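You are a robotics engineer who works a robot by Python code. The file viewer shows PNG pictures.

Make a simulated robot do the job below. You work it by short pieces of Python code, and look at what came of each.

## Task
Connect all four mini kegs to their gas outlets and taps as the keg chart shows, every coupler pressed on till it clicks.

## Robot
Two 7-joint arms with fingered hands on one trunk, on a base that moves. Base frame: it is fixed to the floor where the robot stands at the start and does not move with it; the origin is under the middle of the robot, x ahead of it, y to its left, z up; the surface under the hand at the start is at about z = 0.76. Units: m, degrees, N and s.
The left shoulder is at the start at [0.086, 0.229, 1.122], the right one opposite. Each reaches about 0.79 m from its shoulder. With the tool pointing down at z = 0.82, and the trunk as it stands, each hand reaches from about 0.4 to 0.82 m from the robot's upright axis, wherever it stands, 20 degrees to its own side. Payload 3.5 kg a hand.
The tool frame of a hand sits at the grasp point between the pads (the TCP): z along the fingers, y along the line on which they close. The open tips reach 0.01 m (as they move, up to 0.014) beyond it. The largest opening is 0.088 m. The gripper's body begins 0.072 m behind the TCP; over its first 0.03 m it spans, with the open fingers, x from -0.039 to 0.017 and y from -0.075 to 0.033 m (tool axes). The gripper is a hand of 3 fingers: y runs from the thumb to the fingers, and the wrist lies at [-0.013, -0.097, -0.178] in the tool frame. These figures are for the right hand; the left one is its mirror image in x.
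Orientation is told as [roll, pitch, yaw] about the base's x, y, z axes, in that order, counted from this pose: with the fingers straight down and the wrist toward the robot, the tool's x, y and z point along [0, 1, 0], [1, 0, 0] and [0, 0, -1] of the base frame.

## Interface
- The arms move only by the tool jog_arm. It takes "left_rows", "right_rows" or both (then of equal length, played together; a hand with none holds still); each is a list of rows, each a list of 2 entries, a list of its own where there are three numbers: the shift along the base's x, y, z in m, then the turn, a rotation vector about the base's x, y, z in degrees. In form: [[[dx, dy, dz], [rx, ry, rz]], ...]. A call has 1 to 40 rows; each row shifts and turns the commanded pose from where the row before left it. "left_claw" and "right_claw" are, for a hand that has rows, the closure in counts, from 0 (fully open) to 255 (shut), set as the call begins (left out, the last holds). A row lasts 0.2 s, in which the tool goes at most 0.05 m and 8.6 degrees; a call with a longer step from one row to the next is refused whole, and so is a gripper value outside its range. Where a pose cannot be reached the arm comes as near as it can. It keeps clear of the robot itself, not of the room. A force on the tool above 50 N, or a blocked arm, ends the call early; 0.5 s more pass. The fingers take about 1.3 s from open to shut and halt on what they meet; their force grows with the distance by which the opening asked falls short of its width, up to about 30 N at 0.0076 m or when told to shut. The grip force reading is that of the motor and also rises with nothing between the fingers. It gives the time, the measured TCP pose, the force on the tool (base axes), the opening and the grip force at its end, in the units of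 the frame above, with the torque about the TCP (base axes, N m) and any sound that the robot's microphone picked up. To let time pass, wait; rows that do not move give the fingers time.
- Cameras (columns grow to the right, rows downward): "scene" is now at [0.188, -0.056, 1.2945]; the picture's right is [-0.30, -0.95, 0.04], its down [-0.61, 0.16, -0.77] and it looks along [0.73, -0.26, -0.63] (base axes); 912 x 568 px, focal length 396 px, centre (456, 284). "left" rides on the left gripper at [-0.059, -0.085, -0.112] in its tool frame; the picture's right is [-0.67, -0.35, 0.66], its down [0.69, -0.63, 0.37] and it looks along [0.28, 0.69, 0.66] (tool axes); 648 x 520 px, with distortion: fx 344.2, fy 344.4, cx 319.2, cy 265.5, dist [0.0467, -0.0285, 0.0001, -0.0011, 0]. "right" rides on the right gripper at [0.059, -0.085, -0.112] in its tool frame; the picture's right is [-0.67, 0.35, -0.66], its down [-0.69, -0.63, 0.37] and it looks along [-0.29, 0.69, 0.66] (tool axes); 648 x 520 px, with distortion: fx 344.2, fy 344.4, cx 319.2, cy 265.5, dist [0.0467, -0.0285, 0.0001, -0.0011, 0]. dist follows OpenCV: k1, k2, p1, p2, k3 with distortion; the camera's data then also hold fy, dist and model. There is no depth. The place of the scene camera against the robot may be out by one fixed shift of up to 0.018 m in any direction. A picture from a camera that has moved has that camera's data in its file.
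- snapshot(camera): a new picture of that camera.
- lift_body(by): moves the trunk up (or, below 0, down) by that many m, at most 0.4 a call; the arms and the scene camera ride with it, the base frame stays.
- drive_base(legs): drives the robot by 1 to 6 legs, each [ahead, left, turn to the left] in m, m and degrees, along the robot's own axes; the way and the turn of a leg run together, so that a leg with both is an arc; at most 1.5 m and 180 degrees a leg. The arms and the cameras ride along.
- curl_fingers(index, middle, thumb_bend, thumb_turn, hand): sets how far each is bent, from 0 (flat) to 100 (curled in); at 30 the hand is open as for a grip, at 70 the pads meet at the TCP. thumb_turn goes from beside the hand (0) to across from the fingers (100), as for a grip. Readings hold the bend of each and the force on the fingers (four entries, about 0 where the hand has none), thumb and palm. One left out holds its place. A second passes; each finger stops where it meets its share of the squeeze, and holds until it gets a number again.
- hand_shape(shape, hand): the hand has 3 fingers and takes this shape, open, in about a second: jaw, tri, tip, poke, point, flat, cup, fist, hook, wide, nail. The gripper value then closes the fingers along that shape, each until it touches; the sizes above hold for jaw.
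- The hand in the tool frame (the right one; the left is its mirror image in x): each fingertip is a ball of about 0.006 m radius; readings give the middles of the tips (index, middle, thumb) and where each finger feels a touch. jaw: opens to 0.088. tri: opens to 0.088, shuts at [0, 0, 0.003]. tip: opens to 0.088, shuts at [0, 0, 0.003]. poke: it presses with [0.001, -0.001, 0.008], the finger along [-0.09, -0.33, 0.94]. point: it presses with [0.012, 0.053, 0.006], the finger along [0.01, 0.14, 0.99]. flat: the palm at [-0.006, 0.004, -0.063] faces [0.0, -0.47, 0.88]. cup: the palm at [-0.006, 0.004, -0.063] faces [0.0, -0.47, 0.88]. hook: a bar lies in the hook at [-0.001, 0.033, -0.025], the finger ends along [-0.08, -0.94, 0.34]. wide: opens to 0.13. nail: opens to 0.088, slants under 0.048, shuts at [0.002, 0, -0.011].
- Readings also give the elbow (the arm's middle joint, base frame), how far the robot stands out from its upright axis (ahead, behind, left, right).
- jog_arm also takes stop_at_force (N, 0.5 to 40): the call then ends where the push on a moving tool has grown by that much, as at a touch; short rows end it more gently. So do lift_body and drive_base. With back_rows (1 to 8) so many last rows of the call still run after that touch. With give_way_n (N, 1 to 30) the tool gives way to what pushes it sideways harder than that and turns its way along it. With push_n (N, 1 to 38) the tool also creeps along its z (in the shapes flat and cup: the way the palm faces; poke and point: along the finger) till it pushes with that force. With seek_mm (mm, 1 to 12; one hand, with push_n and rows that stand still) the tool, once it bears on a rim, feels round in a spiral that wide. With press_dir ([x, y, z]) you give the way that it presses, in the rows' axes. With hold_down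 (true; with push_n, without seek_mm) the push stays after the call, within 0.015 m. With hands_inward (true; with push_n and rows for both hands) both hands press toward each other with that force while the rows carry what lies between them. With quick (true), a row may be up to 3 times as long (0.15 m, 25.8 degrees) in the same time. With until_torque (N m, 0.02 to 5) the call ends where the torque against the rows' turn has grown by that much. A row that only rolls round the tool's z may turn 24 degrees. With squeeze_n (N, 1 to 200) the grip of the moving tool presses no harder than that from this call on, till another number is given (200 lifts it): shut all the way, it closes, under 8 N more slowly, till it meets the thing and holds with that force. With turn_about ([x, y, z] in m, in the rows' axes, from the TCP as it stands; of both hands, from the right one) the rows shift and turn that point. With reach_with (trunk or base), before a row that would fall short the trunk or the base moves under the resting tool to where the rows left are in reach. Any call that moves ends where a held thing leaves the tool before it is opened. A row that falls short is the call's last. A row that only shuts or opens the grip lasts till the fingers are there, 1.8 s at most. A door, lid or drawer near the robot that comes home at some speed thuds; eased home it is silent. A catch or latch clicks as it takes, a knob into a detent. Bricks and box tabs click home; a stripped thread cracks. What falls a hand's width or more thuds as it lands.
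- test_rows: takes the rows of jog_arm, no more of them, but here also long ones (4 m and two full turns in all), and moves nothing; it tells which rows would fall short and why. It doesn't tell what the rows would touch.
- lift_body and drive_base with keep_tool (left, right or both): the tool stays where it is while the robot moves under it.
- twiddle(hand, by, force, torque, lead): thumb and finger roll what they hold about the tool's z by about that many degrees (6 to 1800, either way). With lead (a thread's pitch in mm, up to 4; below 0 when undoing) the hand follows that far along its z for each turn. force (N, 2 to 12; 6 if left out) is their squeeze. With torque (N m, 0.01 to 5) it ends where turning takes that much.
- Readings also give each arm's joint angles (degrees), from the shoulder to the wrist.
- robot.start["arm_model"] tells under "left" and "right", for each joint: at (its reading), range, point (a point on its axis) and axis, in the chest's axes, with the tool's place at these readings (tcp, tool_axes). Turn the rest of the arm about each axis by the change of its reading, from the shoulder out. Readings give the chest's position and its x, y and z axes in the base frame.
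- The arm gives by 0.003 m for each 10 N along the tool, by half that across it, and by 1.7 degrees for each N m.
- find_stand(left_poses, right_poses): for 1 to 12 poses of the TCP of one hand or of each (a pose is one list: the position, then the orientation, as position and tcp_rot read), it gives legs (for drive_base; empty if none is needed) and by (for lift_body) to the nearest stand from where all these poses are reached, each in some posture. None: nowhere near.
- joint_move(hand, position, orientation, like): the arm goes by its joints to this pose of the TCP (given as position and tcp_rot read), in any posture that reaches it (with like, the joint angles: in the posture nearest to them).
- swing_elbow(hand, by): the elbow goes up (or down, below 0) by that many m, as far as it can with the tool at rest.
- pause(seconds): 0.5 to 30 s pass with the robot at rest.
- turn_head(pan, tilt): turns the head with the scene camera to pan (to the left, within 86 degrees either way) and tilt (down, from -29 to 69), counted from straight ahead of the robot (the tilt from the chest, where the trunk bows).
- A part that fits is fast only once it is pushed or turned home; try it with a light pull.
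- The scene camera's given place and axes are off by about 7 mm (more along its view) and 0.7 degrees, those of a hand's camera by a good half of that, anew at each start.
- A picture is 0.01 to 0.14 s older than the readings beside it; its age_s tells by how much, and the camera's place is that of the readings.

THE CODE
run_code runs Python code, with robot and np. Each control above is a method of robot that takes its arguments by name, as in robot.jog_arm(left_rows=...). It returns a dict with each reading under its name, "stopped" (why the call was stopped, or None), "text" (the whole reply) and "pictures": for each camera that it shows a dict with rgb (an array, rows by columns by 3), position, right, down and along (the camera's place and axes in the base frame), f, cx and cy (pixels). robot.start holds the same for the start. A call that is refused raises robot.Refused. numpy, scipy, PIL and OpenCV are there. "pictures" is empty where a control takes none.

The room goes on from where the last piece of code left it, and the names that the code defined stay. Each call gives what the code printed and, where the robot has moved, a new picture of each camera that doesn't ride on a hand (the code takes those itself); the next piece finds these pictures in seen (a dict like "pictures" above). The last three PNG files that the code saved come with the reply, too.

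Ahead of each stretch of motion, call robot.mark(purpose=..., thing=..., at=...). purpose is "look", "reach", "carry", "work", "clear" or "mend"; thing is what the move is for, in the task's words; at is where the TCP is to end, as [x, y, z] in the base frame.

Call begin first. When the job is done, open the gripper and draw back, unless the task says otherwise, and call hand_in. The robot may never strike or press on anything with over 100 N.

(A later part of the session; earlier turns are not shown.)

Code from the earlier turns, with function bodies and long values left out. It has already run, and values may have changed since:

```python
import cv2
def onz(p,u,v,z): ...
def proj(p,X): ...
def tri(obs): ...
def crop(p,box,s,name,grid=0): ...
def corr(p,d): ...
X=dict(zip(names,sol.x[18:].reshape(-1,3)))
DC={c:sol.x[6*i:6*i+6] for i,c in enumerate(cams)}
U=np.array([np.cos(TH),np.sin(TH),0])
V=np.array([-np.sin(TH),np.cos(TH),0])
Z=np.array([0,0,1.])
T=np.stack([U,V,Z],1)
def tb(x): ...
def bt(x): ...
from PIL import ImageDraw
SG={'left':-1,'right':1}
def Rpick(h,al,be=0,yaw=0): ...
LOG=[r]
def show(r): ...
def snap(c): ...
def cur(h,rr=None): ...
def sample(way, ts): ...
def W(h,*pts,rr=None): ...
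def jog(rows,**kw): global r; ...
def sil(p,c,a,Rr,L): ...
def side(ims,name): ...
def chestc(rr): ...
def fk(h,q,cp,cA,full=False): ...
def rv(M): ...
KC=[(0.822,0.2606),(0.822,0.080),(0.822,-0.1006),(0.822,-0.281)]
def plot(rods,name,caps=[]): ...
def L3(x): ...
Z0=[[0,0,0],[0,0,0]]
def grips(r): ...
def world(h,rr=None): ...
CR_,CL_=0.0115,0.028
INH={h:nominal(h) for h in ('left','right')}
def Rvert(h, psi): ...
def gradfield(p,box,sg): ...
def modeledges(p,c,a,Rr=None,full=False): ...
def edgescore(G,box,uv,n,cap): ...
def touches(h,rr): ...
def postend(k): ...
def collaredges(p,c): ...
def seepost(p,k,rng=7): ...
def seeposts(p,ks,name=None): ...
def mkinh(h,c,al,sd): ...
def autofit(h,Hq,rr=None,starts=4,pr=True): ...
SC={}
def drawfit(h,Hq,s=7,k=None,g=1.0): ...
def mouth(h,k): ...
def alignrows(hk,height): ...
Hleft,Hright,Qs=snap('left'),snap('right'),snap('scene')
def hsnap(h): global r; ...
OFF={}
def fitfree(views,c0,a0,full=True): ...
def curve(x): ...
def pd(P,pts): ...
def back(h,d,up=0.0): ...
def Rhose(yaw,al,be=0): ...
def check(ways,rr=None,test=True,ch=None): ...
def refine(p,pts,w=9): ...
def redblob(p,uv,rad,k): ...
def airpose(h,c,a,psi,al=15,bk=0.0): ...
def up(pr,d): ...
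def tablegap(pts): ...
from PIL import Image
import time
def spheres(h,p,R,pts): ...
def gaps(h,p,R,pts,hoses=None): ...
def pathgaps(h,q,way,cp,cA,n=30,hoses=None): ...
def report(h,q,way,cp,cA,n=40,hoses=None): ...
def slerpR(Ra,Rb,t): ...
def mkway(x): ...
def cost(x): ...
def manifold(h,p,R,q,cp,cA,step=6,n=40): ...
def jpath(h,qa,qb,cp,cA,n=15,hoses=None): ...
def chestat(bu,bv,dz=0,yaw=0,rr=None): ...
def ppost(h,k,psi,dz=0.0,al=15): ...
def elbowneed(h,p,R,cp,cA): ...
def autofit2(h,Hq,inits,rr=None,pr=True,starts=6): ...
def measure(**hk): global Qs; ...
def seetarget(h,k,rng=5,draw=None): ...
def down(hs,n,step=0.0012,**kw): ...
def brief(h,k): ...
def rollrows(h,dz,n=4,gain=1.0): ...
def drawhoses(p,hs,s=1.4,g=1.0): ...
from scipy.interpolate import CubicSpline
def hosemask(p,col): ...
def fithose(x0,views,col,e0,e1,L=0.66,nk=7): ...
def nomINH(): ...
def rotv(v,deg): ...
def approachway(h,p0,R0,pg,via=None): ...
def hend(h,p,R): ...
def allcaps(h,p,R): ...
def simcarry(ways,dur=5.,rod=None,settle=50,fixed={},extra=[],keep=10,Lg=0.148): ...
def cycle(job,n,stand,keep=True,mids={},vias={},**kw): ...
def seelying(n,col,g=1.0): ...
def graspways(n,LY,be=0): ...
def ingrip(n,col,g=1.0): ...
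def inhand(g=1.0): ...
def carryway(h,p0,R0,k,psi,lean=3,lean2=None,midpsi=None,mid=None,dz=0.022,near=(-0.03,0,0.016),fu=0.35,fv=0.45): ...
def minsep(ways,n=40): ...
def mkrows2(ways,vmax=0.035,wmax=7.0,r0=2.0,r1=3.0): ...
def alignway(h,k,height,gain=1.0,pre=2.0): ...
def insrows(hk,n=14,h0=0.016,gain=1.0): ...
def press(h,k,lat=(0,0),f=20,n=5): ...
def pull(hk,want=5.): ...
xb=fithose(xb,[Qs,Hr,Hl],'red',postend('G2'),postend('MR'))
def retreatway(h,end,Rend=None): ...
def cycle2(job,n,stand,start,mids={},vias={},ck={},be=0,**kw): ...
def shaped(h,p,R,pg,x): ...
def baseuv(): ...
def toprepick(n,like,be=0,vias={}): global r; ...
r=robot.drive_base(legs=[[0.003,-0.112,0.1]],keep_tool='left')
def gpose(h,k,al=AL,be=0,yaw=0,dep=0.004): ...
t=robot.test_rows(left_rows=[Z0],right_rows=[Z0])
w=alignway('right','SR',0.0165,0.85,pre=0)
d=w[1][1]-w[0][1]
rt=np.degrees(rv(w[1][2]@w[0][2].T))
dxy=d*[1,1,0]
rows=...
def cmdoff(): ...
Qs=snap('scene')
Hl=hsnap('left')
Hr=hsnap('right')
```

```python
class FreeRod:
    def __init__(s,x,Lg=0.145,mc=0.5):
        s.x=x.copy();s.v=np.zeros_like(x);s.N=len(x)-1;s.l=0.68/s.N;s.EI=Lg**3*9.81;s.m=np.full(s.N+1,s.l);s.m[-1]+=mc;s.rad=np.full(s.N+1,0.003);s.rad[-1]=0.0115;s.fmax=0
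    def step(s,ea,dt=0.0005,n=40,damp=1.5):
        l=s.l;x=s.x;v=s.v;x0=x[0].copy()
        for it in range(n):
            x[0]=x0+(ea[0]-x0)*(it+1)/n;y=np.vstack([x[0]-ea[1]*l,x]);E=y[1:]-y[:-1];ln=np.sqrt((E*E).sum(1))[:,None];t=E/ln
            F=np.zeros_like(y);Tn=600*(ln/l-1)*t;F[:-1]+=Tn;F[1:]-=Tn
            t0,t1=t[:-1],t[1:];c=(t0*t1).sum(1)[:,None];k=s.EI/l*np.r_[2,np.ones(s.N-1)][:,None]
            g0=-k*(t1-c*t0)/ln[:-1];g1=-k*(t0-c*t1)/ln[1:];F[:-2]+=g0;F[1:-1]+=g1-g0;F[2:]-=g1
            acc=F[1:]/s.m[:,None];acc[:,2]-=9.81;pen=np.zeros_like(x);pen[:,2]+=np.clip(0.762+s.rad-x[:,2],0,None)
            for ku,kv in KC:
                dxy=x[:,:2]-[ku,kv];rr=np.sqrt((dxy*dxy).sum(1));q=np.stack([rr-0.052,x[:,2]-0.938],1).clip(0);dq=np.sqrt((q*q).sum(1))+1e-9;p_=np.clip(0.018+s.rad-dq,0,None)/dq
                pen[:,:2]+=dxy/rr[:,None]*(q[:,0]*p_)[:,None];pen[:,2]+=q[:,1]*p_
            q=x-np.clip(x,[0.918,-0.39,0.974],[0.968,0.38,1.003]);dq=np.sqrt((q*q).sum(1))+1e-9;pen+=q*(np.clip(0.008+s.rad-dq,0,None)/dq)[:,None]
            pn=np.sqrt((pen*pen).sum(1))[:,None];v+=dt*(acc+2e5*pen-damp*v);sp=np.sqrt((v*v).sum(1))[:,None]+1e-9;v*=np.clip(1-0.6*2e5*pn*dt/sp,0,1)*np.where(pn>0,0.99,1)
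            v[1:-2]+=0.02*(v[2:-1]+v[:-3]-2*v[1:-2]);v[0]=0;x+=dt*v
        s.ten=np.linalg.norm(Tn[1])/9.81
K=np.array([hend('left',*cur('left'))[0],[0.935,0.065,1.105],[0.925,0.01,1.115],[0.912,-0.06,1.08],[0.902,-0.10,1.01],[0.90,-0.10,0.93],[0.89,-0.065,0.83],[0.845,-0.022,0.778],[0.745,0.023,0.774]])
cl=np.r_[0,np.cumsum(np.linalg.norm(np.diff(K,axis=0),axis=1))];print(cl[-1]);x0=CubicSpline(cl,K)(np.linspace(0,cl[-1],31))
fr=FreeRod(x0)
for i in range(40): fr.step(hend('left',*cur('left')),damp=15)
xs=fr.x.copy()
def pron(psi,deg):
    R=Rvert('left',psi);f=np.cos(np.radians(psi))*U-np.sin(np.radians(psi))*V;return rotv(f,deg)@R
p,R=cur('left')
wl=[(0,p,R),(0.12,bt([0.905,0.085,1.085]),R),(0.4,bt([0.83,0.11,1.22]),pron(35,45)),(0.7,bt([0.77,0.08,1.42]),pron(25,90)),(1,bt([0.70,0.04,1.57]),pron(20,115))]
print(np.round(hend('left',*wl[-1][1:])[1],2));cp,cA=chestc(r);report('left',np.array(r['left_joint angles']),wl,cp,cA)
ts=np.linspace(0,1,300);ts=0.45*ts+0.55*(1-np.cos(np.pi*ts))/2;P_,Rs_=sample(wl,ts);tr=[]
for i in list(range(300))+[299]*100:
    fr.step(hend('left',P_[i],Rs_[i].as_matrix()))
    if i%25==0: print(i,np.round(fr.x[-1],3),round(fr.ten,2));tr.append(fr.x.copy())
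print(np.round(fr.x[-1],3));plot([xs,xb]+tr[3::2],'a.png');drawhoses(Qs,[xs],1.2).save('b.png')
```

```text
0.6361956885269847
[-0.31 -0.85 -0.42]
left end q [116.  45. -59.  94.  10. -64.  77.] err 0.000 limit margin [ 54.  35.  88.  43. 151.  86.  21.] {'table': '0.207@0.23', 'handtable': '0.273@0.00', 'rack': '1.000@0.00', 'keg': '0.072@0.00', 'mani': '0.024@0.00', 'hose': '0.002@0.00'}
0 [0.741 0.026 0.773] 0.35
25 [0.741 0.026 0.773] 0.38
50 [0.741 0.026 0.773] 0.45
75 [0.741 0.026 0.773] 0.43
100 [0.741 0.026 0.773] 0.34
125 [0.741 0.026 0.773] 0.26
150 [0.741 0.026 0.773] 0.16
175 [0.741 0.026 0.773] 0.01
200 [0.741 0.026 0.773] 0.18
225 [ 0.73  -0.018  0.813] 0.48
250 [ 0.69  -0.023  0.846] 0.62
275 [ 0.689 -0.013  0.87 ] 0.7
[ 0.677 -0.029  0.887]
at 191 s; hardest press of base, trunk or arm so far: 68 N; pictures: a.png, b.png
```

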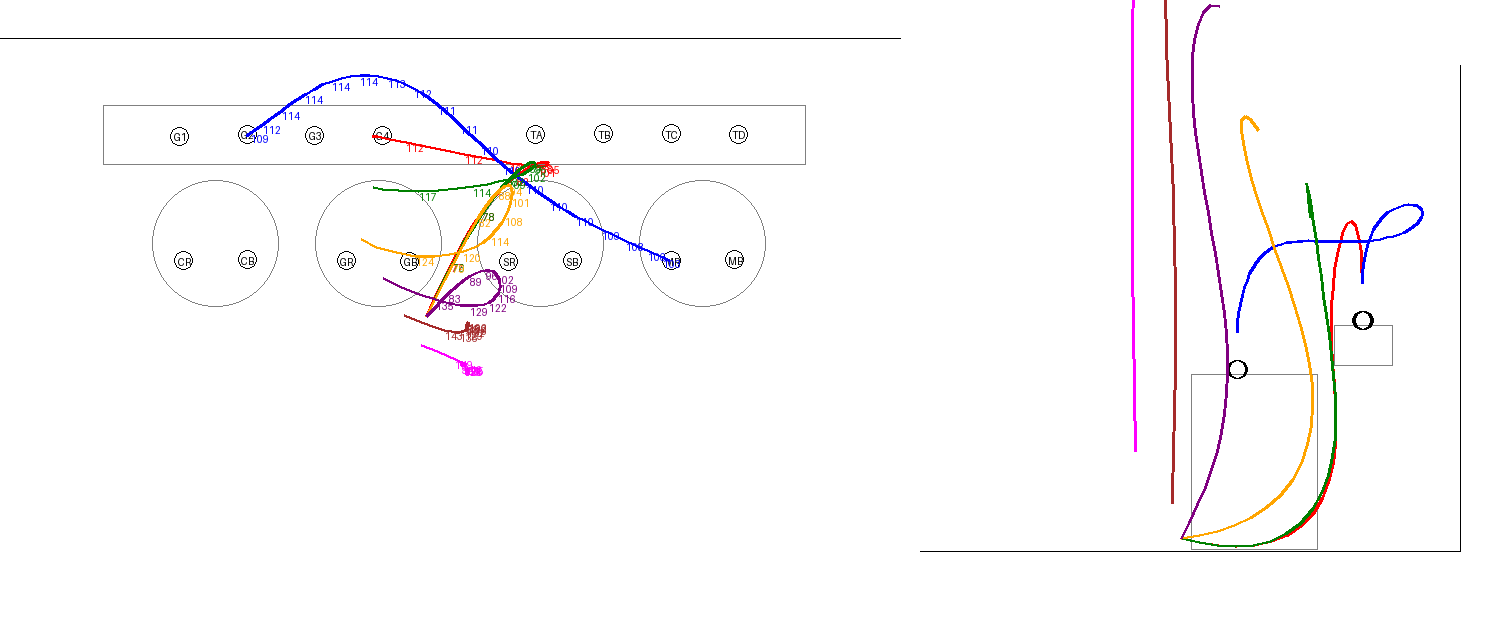

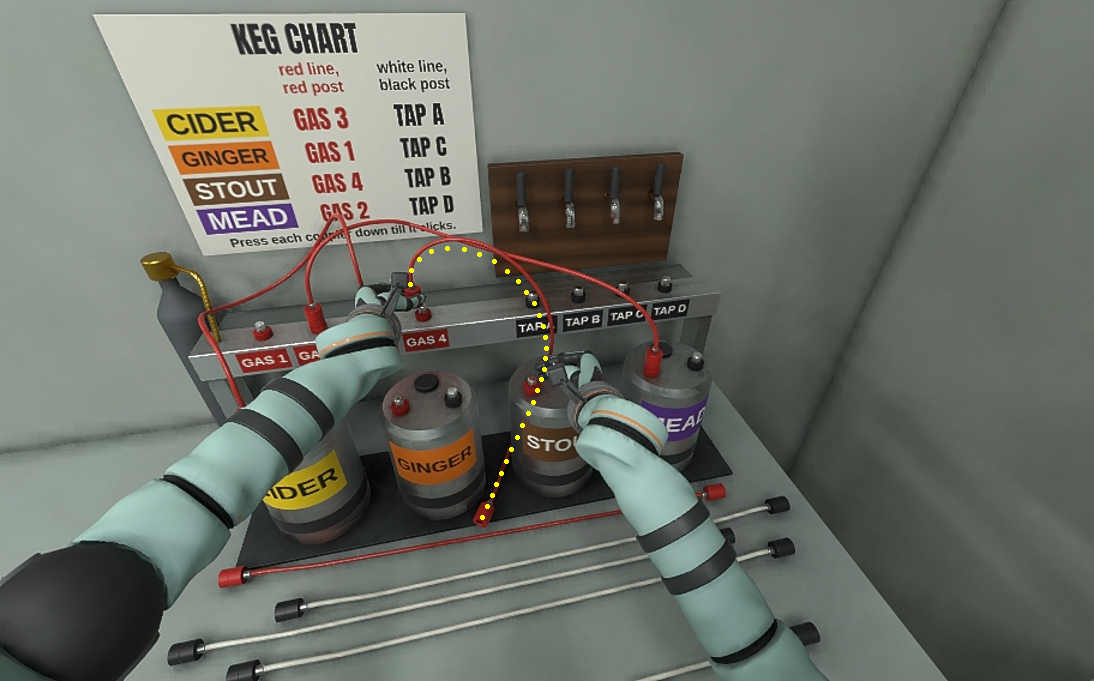

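```python
wl=[(0,p,R),(0.06,bt(tb(p)+[-0.012,0,0.012]),R),(0.15,bt([0.895,0.085,1.095]),R),(0.4,bt([0.825,0.115,1.22]),pron(35,45)),(0.72,bt([0.765,0.09,1.44]),pron(25,92)),(1,bt([0.715,0.05,1.60]),pron(20,115))]
report('left',np.array(r['left_joint angles']),wl,cp,cA)
INH['right']=mkinh('right',[-2.3,-0.8,3.3],16,0);SC['right']=1.
hc=bt([0.695,-0.017,0.918]);Rg=Rvert('right',42);pgr=hc-Rg@INH['right'][0];f=np.cos(np.radians(42))*U+np.sin(np.radians(42))*V
pr_,Rr_=cur('right')
wr=[(0,pr_,Rr_),(0.08,back('right',0.01,0.012)[0],Rr_),(0.3,back('right',0.10,0.015)[0],slerpR(Rr_,Rg,0.5)),(0.7,pgr-0.075*f+0.012*Z,Rg),(1,pgr-0.07*f+0.005*Z,Rg)]
qe=report('right',np.array(r['right_joint angles']),wr,cp,cA);report('right',qe,[(0,*wr[-1][1:]),(1,pgr,Rg)],cp,cA)
print(np.round(tb(fk('right',qe,cp,cA,True)[2][3]),3))
rows=mkrows2({'left':wl,'right':wr},vmax=0.025,wmax=6,r0=4,r1=7);print(len(rows['left_rows']),robot.test_rows(**rows)['text'].split('\n')[0])
```

```text
left end q [119.  45. -61.  87.  10. -57.  76.] err 0.000 limit margin [ 51.  35.  86.  43. 152.  86.  21.] {'table': '0.206@0.23', 'handtable': '0.273@0.00', 'rack': '1.000@0.00', 'keg': '0.072@0.00', 'mani': '0.024@0.00', 'hose': '0.001@0.03'}
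right end q [ -3.   5. -16. 120. -10. -41. 112.] err 0.000 limit margin [ 62.  28. 131.  20. 145. 102.  59.] {'table': '0.079@0.13', 'handtable': '0.145@1.00', 'rack': '0.131@0.33', 'keg': '0.021@0.00', 'mani': '0.092@0.00', 'hose': '0.071@0.18'}
right end q [  7.  -3. -16. 107. -17. -39. 113.] err 0.000 limit margin [ 63.  20. 130.  24. 147. 123.  59.] {'table': '0.085@1.00', 'handtable': '0.140@1.00', 'rack': '0.203@0.00', 'keg': '0.049@1.00', 'mani': '0.194@1.00', 'hose': '0.198@0.31'}
[ 0.18  -0.19   0.892]
33 every row is in reach
at 191 s; hardest press of base, trunk or arm so far: 68 N; pictures: scene
```

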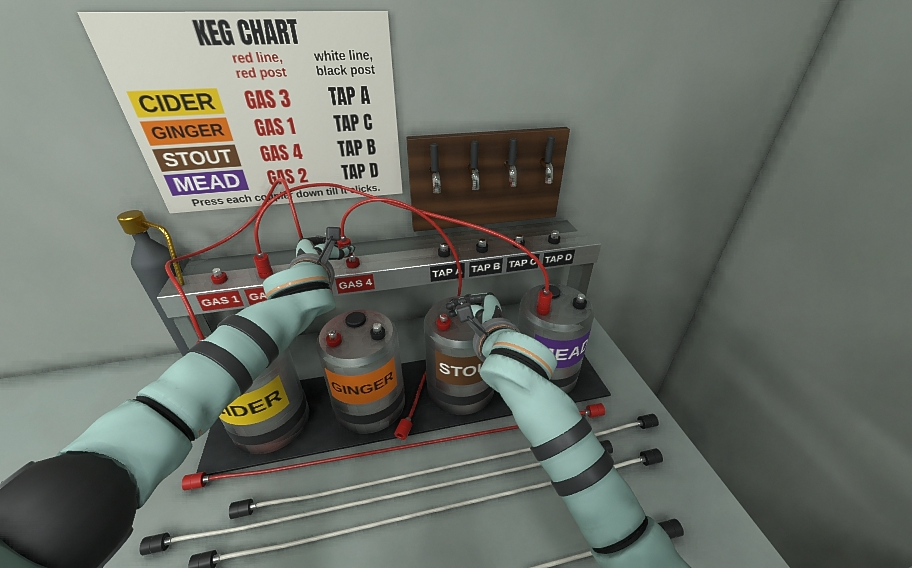

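```python
robot.mark(purpose='mend',thing='red coupler that fell between the kegs',at=L3(wl[-1][1]))
jog(rows,right_claw=135);show(r);grips(r)
Qs=snap('scene');Hl=hsnap('left');Hr=hsnap('right')
side([Image.fromarray(Hl['rgb']),Image.fromarray(Hr['rgb'])],'a.png')
```

```text
t 198.7 stopped None
left uvz [0.7134 0.0475 1.6045] rot [104.8, -62.6, -125.4] F [ 0.7 -0.6 -0.7] open 0.0138 grip 26.0 elbow [0.447 0.382 1.383] q [120.3, 45.5, -61.1, 86.3, 11.4, -55.5, 75.0]
right uvz [ 0.6408 -0.0667  0.9231] rot [73.5, 0.2, -65.7] F [ 0.1 -0.4 -0.2] open 0.039 grip 0.1 elbow [ 0.172 -0.2    0.898] q [-1.1, 10.2, -19.5, 119.7, -12.7, -43.9, 121.3]
   left joints allow a turn about the tool's z of: [120.0, -90.0]
   right joints allow a turn about the tool's z of: [50.0, -280.0]
   trunk travel left (down, up): [-0.274, 0.18]
   robot x, y, heading: [0.1597, 0.0372, -17.5]
   stands out: [0.585, 0.257, 0.349, 0.358]
   chest position: [0.1707, 0.0127, 1.2003]
   hardest press of base, trunk or arm so far: 68 N
   stops so far: 3
left open 0.0138 ff [13.2, 10.3, 0.0, 0.1, 23.9, 0.1] tips [[-0.0086, 0.0109, 0.0034], [0.0102, 0.0133, 0.0029], [0.0024, -0.0158, 0.002]] touch [[-0.0082, 0.0078, 0.0026], [0.0097, 0.0115, 0.0079], [0.0004, -0.0125, 0.0025]]
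right open 0.039 ff [0.0, 0.0, 0.0, 0.1, 0.0, 0.1] tips [[0.0051, 0.0258, 0.0025], [-0.0091, 0.0262, 0.0034], [0.0, -0.0272, 0.0031]] touch None
left settled - reading mm [-0.9 -2.9  0.3] deg 0.14
right settled - reading mm [-0.1  0.2  1.2] deg 0.12
at 199 s; hardest press of base, trunk or arm so far: 68 N; pictures: scene, a.png
```

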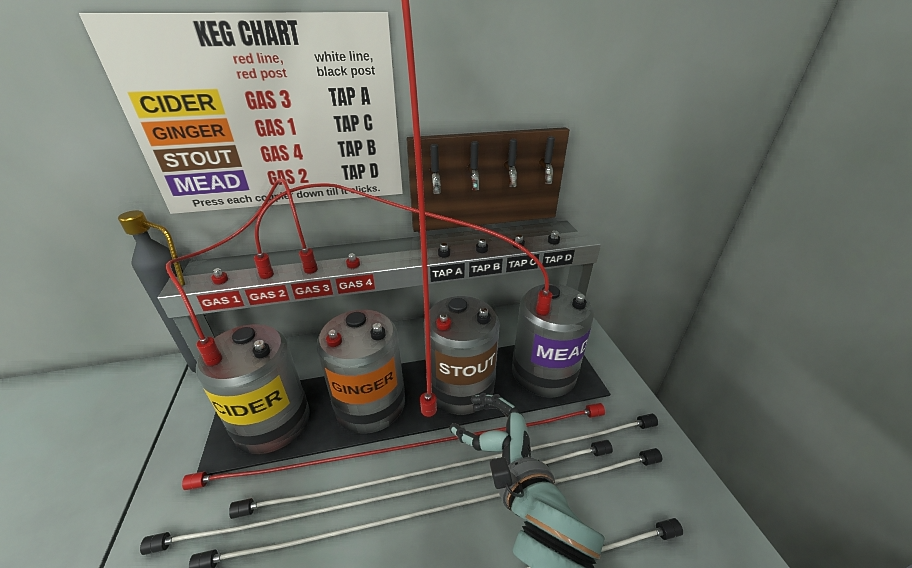

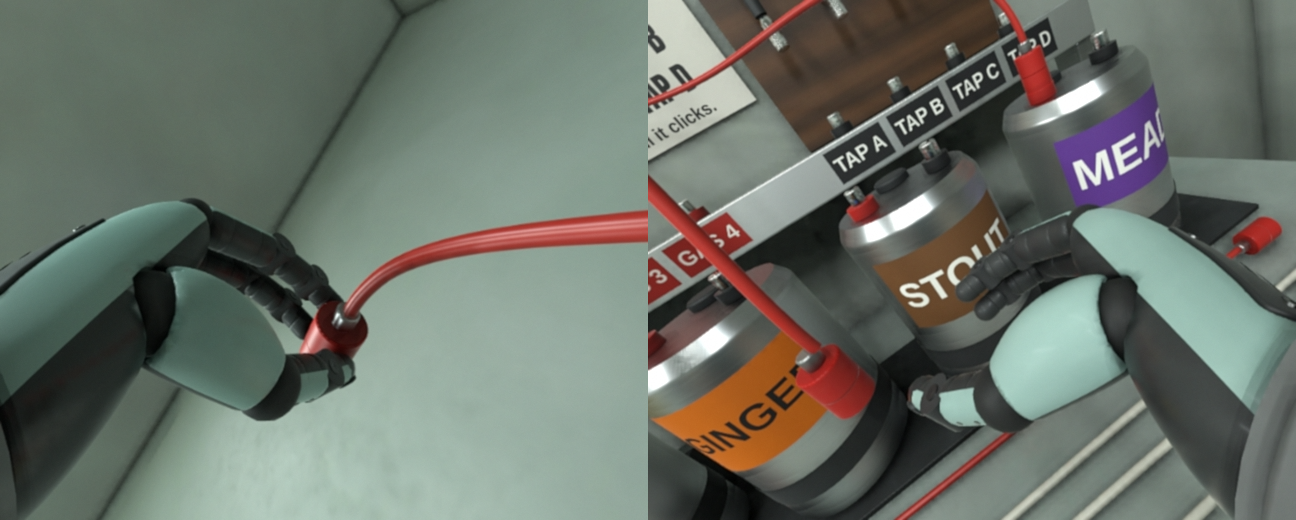

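```python
autofit2('left',Hl,[mkinh('left',[3,0,5],21,-12),mkinh('left',[3,0,4],15,-18),mkinh('left',[3,0,6],28,-12)],starts=4);drawfit('left',Hl).save('a.png')
for i in range(3):
    q_=snap('scene');h_=snap('right');m1=hosemask(q_,'red')[396:420,415:445];m2=hosemask(h_,'red')[360:440,130:250]
    print(np.round(np.argwhere(m1).mean(0),2),np.round(np.argwhere(m2).mean(0),2));time.sleep(0.3)
```

```text
  score 205.6 [ 1.5 -1.1  4.7] alpha 27.9 side -6.5 tilt [-26.4 -40. ] scale 0.978
  score 205.6 [ 1.5 -1.1  4.7] alpha 27.9 side -6.5 tilt [-26.4 -40.1] scale 0.978
  score 205.6 [ 1.5 -1.1  4.7] alpha 27.9 side -6.5 tilt [-26.4 -40.1] scale 0.978
[11.68  1.47] [43.57 33.28]
[10.27 23.49] [30.27 42.56]
code149:5: RuntimeWarning: Mean of empty slice.
  print(np.round(np.argwhere(m1).mean(0),2),np.round(np.argwhere(m2).mean(0),2));time.sleep(0.3)
numpy/_core/_methods.py:136: RuntimeWarning: invalid value encountered in divide
  ret = um.true_divide(
[nan nan] [43.06 30.6 ]
at 204 s; hardest press of base, trunk or arm so far: 68 N; pictures: a.png
```

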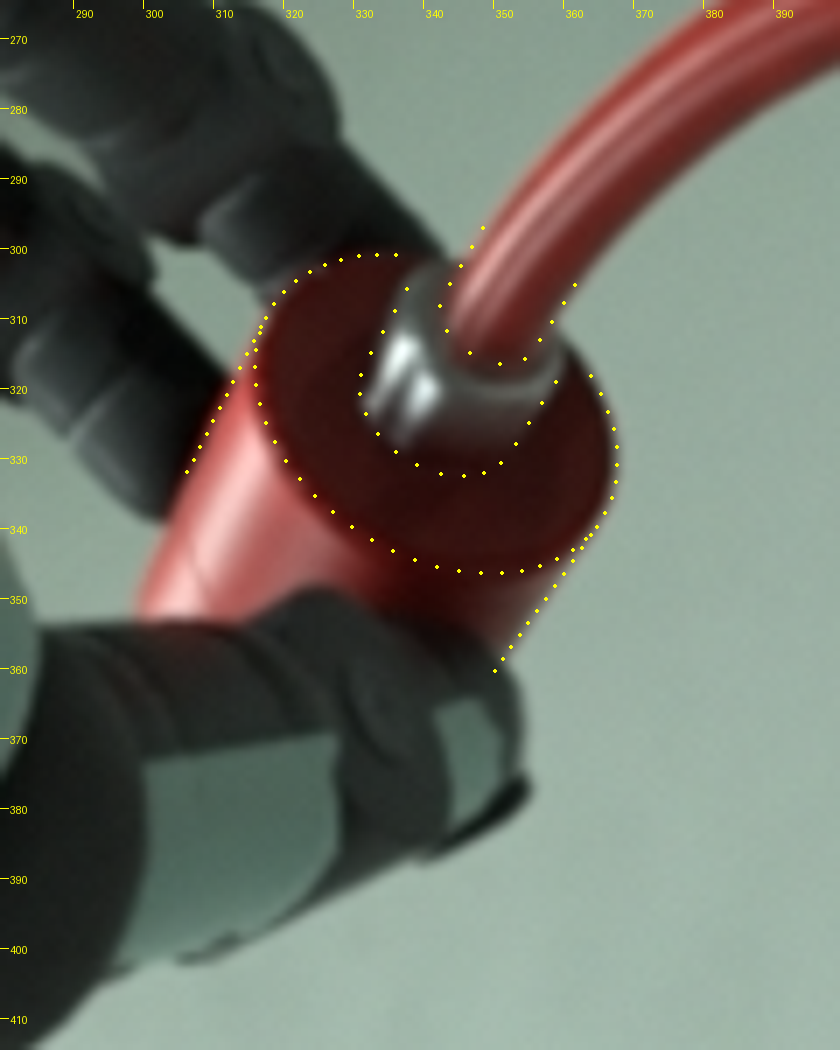

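```python
raws=[]
x_=robot.snapshot(camera='left');Hl2=corr(x_['pictures']['left'],DC['left']);print(x_['text'][:200]);print(x_.keys())
for i in range(8):
    x_=robot.snapshot(camera='scene');raws.append((x_.get('t'),x_['pictures']['scene']))
for t_,q_ in raws:
    try: print(t_,q_.get('age_s'),np.round(redblob(q_,np.array([428,405]),45,7),1))
    except Exception as e: print(e)
drawfit('left',Hl2).save('a.png')
```

```text
taken
dict_keys(['stopped', 'text', 'taken', 'pictures'])
None 0.099 [429.3 405.4]
None 0.099 [429.3 405.3]
None 0.099 [429.3 405.3]
None 0.099 [429.3 405.3]
None 0.099 [429.3 405.3]
None 0.099 [429.3 405.3]
None 0.099 [429.3 405.3]
None 0.099 [429.3 405.3]
at 206 s; hardest press of base, trunk or arm so far: 68 N; pictures: a.png
```

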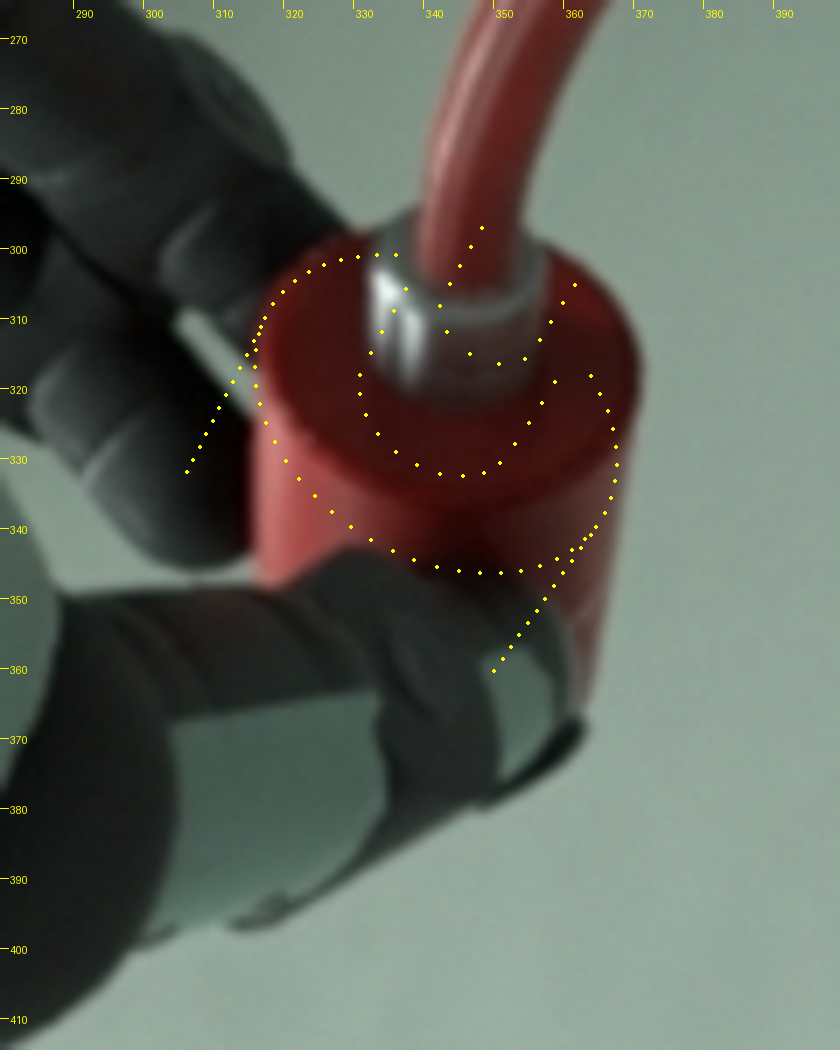

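```python
Hl=hsnap('left')
r_=dict(r);r_['left_touch']=[]
autofit2('left',Hl,[mkinh('left',[-1,-1,7],38,5),mkinh('left',[0,-1,8],42,0),mkinh('left',[-2,-1,6],35,10)],rr=r_,starts=4);drawfit('left',Hl).save('a.png')
c,a=INH['left'];print([np.round((c+a*s)*1000,1) for s in (-0.014,0,0.007,0.014)])
p,R=cur('left');print('gravity in tool',np.round(R.T@-Z,2),'tool axes in bench',np.round(T.T@R,2))
Qs=snap('scene');Hr=hsnap('right');print(tri([(Qs,*redblob(Qs,np.array([428,405]),45,7)),(Hr,*redblob(Hr,np.array([190,380]),120,25))]))
side([Image.fromarray(Hl['rgb']),Image.fromarray(Hr['rgb'])],'b.png')
```

```text
left settled - reading mm [-0.  -0.  -0.1] deg 0.02
  score 203.2 [-1.2  1.4 10.4] alpha 42.2 side 1.1 tilt [-39.  -35.4] scale 1.000
  score 203.2 [-1.3  1.3 10.3] alpha 42.1 side 1.2 tilt [-39.  -35.5] scale 1.000
  score 203.2 [-1.3  1.3 10.3] alpha 42.1 side 1.2 tilt [-39.  -35.5] scale 1.000
[array([ 9.2,  1.2, 19.8]), array([-1.2,  1.4, 10.4]), array([-6.4,  1.6,  5.7]), array([-11.6,   1.7,   1. ])]
gravity in tool [-0.44 -0.89 -0.12] tool axes in bench [[ 0.02 -0.14  0.99]
 [ 0.9  -0.44 -0.08]
 [ 0.44  0.89  0.12]]
right settled - reading mm [-0.1 -0.   0. ] deg 0.00
(array([ 0.61367195, -0.20751145,  0.9435653 ]), [array([-2.5,  4.6]), array([  4.2, -19.1])])
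at 206 s; hardest press of base, trunk or arm so far: 68 N; pictures: a.png, b.png
```

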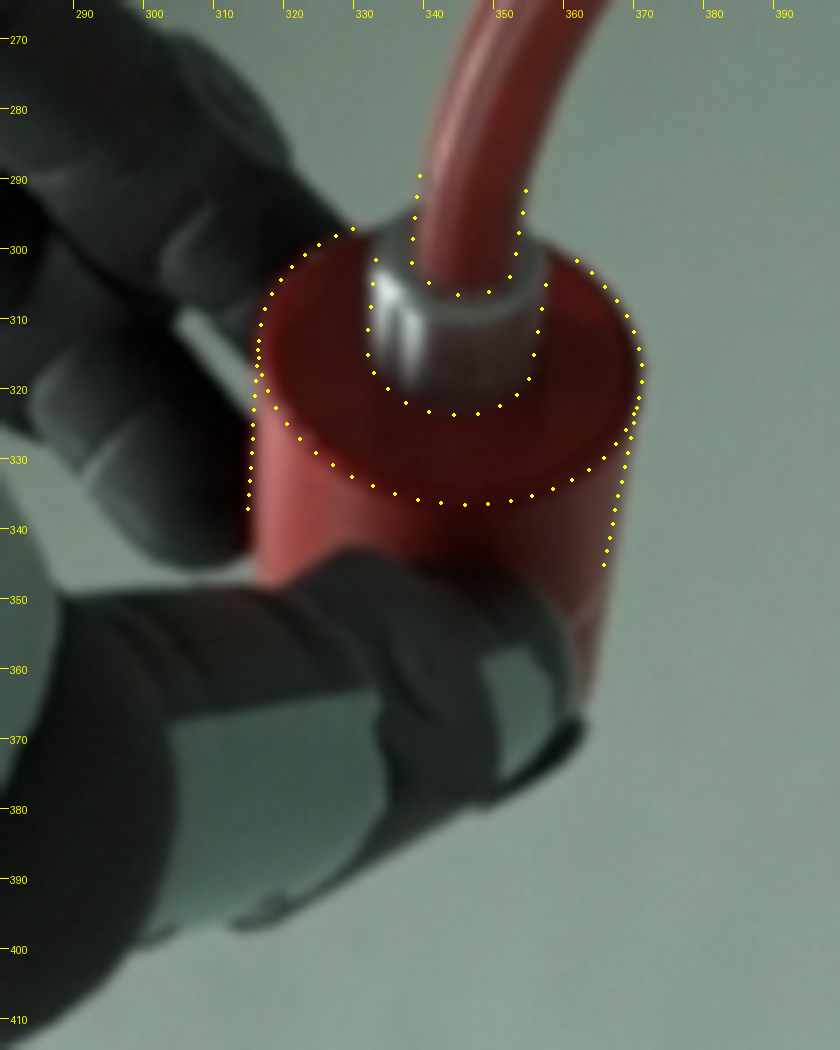

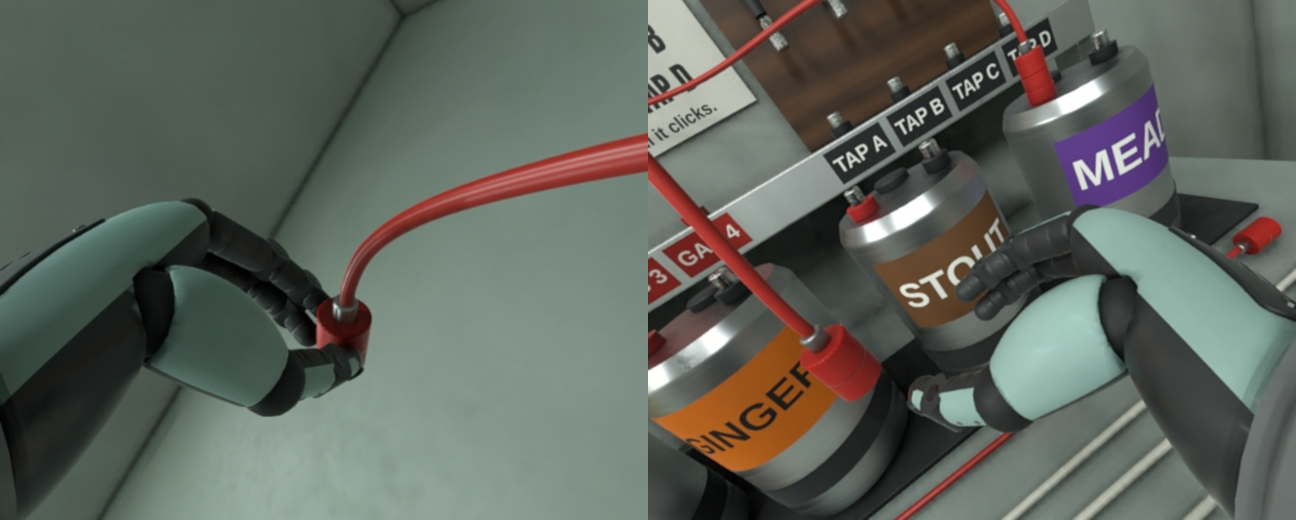

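```python
r=robot.curl_fingers(hand='left',middle=50);LOG.append(r)
Hl=hsnap('left');Qs=snap('scene');Hr=hsnap('right')
print(r['t'],r['stopped'],r['left_bend']);grips(r)
drawfit('left',Hl).save('a.png')
```

```text
left settled - reading mm [-0.3 -2.   1. ] deg 0.16
right settled - reading mm [-0.2  0.1  1.2] deg 0.12
206.6 None [63.0, 50.0, 61.0, 100.0]
left open 0.0137 ff [12.7, 0.0, 0.1, 0.1, 12.9, 0.0] tips [[-0.0068, 0.0145, 0.0029], [0.0092, 0.0275, 0.0028], [-0.0001, -0.0138, 0.0021]] touch [[-0.0074, 0.0111, 0.0041], None, [-0.0015, -0.0109, 0.0026]]
right open 0.039 ff [0.1, 0.0, 0.1, 0.0, 0.0, 0.0] tips [[0.0051, 0.0258, 0.0025], [-0.0091, 0.0262, 0.0034], [0.0, -0.0272, 0.0031]] touch None
at 207 s; hardest press of base, trunk or arm so far: 68 N; pictures: scene, a.png
```

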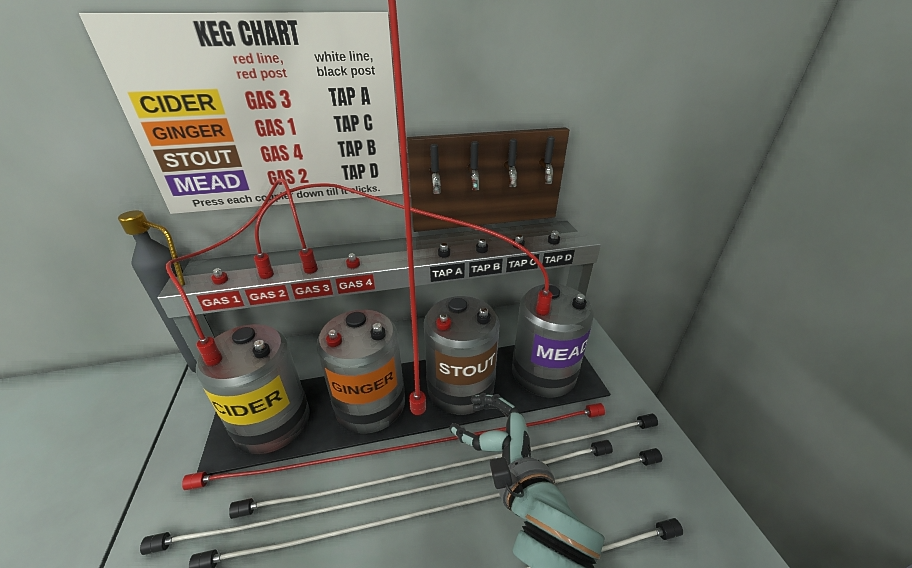

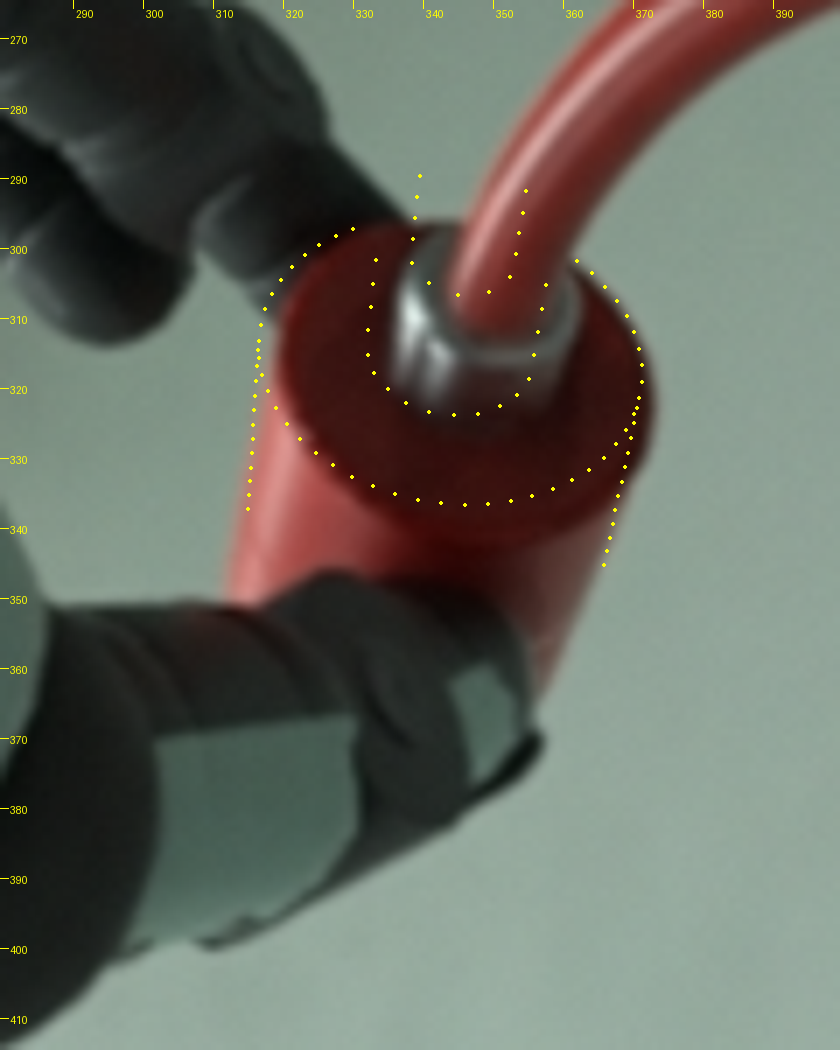

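```python
Hl0=Hl;Hl=hsnap('left');Qs=snap('scene');Hr=hsnap('right')
for H_ in (Hl0,Hl):
    autofit2('left',H_,[mkinh('left',[-1,0,9],38,-8),mkinh('left',[-1,0,8],35,-12)],starts=3)
im=drawfit('left',Hl);im.save('b.png')
def hangblob(p,uv,rad,k):
    m=hosemask(p,'red')&(p['rgb'][...,1].astype(float)<1.25*p['rgb'][...,2]+12);m=cv2.morphologyEx(m.astype(np.uint8),cv2.MORPH_OPEN,cv2.getStructuringElement(cv2.MORPH_ELLIPSE,(k,k)))
    n,lab,st,cen=cv2.connectedComponentsWithStats(m);i=1+np.argmax([st[j,4]*(np.hypot(*(cen[j]-uv))<rad) for j in range(1,n)]);return cen[i]
c0,e=tri([(Qs,*hangblob(Qs,np.array([425,405]),45,7)),(Hr,*hangblob(Hr,np.array([180,370]),120,25))]);print(np.round(tb(c0),4),e)
hc,ha=fitfree([Qs,Hr],c0,Z)
```

```text
left settled - reading mm [0. 0. 0.] deg 0.00
right settled - reading mm [0. 0. 0.] deg 0.00
  score 195.9 [-2.5  0.6  8.1] alpha 40.1 side -8.4 tilt [-35.8 -32.3] scale 0.972
  score 195.8 [-2.4  0.7  8.3] alpha 40.1 side -8.4 tilt [-35.8 -32.2] scale 0.974
  score 196.2 [-2.3  0.8  8.2] alpha 40.3 side -9.2 tilt [-35.7 -31.7] scale 0.974
  score 197.2 [-2.8  1.   8.1] alpha 41.5 side -10.8 tilt [-36.2 -30.1] scale 0.966
[ 0.6703 -0.0092  0.9229] [array([ 0.3, -0.4]), array([-0.5,  1.6])]
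centre [ 0.673  -0.0097  0.9246] toward hose [-0.096  0.026  0.995] [-429.6 -429.6 -427.  -426.3 -426.3]
at 210 s; hardest press of base, trunk or arm so far: 68 N; pictures: b.png, a.png
```

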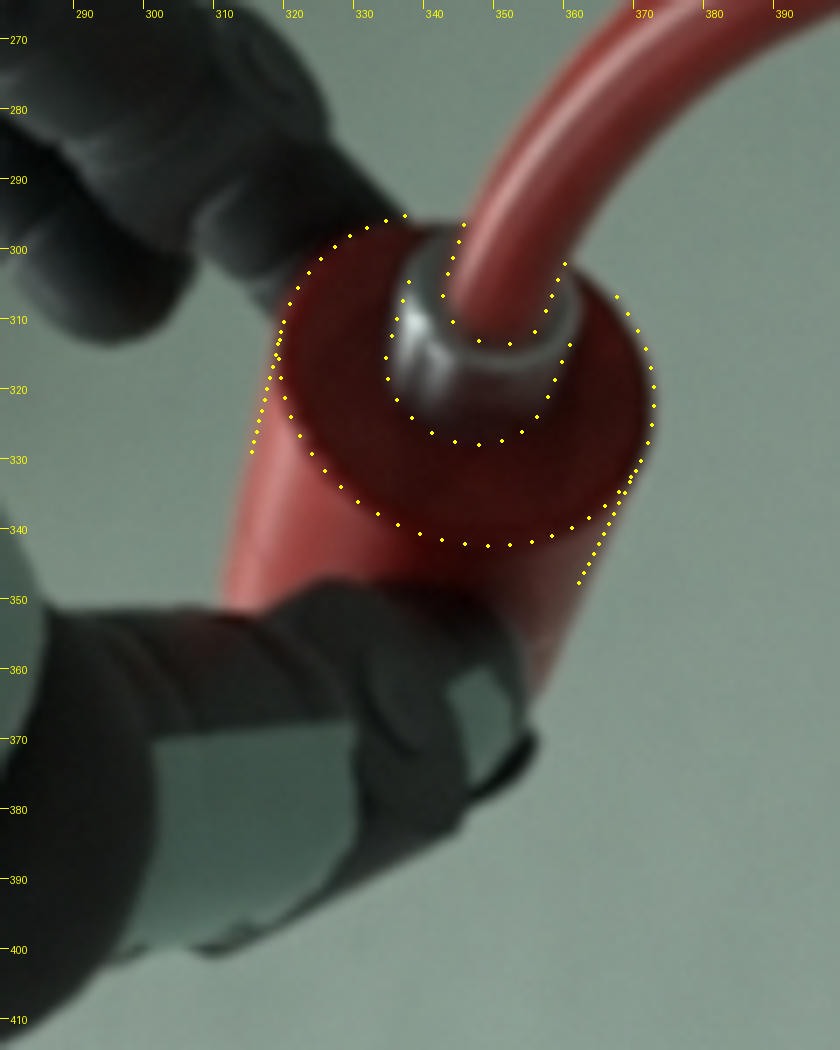

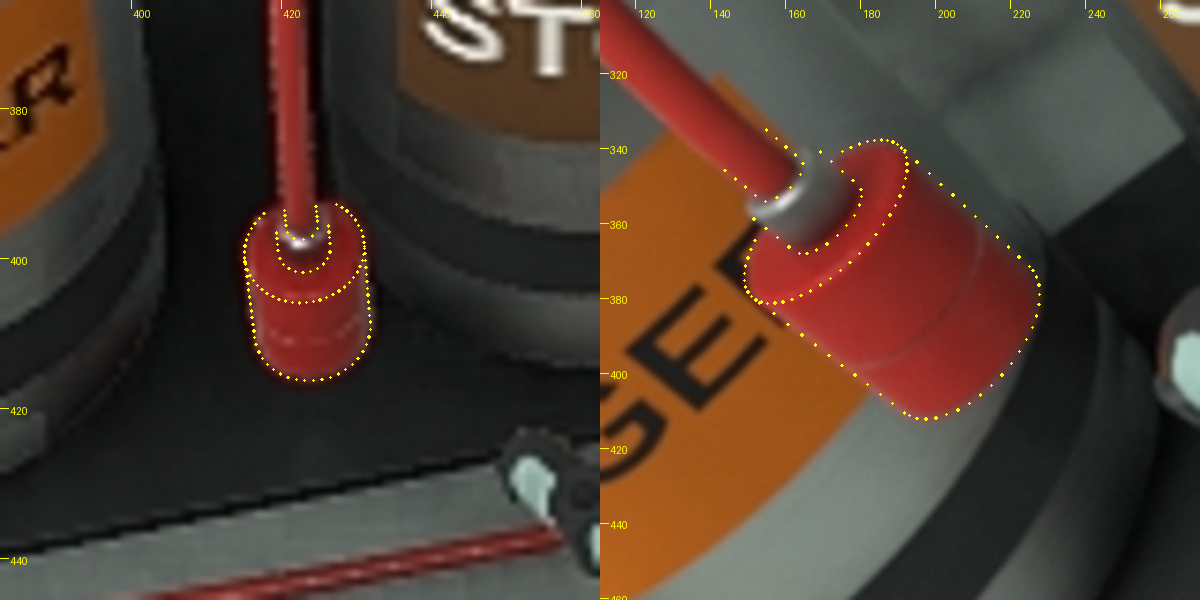

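```python
AL=10
def gpose(h,k,al=None,be=0,yaw=0,dep=0.0034):
    R=Rpick(h,AL if al is None else al,be,yaw);return X[k]-R@[-0.0025*SG[h],0,dep],R
def nomINH():
    for h in ('left','right'): INH[h]=mkinh(h,[-2.5*SG[h],-1,3.6],AL+2,0);SC[h]=1.
a_=ha+0.4*Z;a_/=np.linalg.norm(a_);Rg=airpose('right',hc,a_,42,AL)[1];pgr=hc-Rg@np.array([-0.0025,-0.001,0.0033]);f=Rg[:,2]
wr=W('right',(0.5,pgr-0.028*f,Rg),(1,pgr,Rg));report('right',np.array(r['right_joint angles']),wr,*chestc(r))
robot.mark(purpose='mend',thing='hanging red coupler',at=L3(pgr))
jog(mkrows2({'right':wr},vmax=0.018));print(r['t'],r['stopped']);grips(r)
def airfit(h,c0,a0):
    H_=hsnap(h);Qs=snap('scene');p,R=cur(h);r_=dict(r);r_[h+'_touch']=[]
    autofit2(h,H_,[(R.T@(c0-p),R.T@a0),mkinh(h,[-2.5*SG[h],4,3],AL,0),mkinh(h,[-2.5*SG[h],-5,3],AL,0),mkinh(h,[-2.5*SG[h],0,9],AL,0),mkinh(h,[-2.5*SG[h],0,-3],AL,0)],rr=r_,starts=2)
    im=drawfit(h,H_);u,v=proj(Qs,p)[0].astype(int);box=(u-35,v-35,u+35,v+35);i2=crop(Qs,box,10,'/tmp/t.jpg',10);d=ImageDraw.Draw(i2)
    hh=(sil(Qs,*world(h),CR_,CL_)-box[:2]+.5)*10;d.line([tuple(x) for x in np.vstack([hh,hh[:1]])],fill='yellow');side([im,i2],'a.png')
time.sleep(2.3);airfit('right',hc,ha)
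```

```text
right end q [  2.  -3. -19. 107. -35. -26. 125.] err 0.000 limit margin [ 64.  20. 127.  24. 129. 120.  47.] {'table': '0.085@1.00', 'handtable': '0.125@1.00', 'rack': '0.178@0.00', 'keg': '0.074@1.00', 'mani': '0.217@1.00', 'hose': '0.200@0.00'}
211.7 None
left open 0.0135 ff [12.7, 0.0, 0.0, 0.1, 12.9, 0.0] tips [[-0.0068, 0.0145, 0.0029], [0.0098, 0.0291, 0.003], [0.0008, -0.0141, 0.0024]] touch [[-0.007, 0.0107, 0.0035], None, [-0.0011, -0.0105, 0.0036]]
right open 0.039 ff [0.0, 0.0, 0.0, 0.1, 0.0, 0.0] tips [[0.0051, 0.0258, 0.0025], [-0.0091, 0.0262, 0.0034], [0.0, -0.0272, 0.0031]] touch None
right settled - reading mm [ 1.   0.  -0.1] deg 0.06
  score 148.2 [-2.7 -0.2  3.5] alpha 11.3 side -1.2 tilt [-5.8  1.3] scale 1.000
  score 146.1 [-3.5  0.3  4.3] alpha 8.4 side 2.3 tilt [-1.4  0.6] scale 1.000
  score 148.2 [-2.7 -0.3  3.3] alpha 11.3 side -1.2 tilt [-5.9  1.3] scale 1.000
  score 146.1 [-3.7  0.6  4.7] alpha 8.4 side 2.3 tilt [-1.3  0.6] scale 1.000
  score 148.2 [-2.6 -0.3  3.3] alpha 11.3 side -1.2 tilt [-5.9  1.3] scale 1.000
at 212 s; hardest press of base, trunk or arm so far: 68 N; pictures: scene, a.png
```

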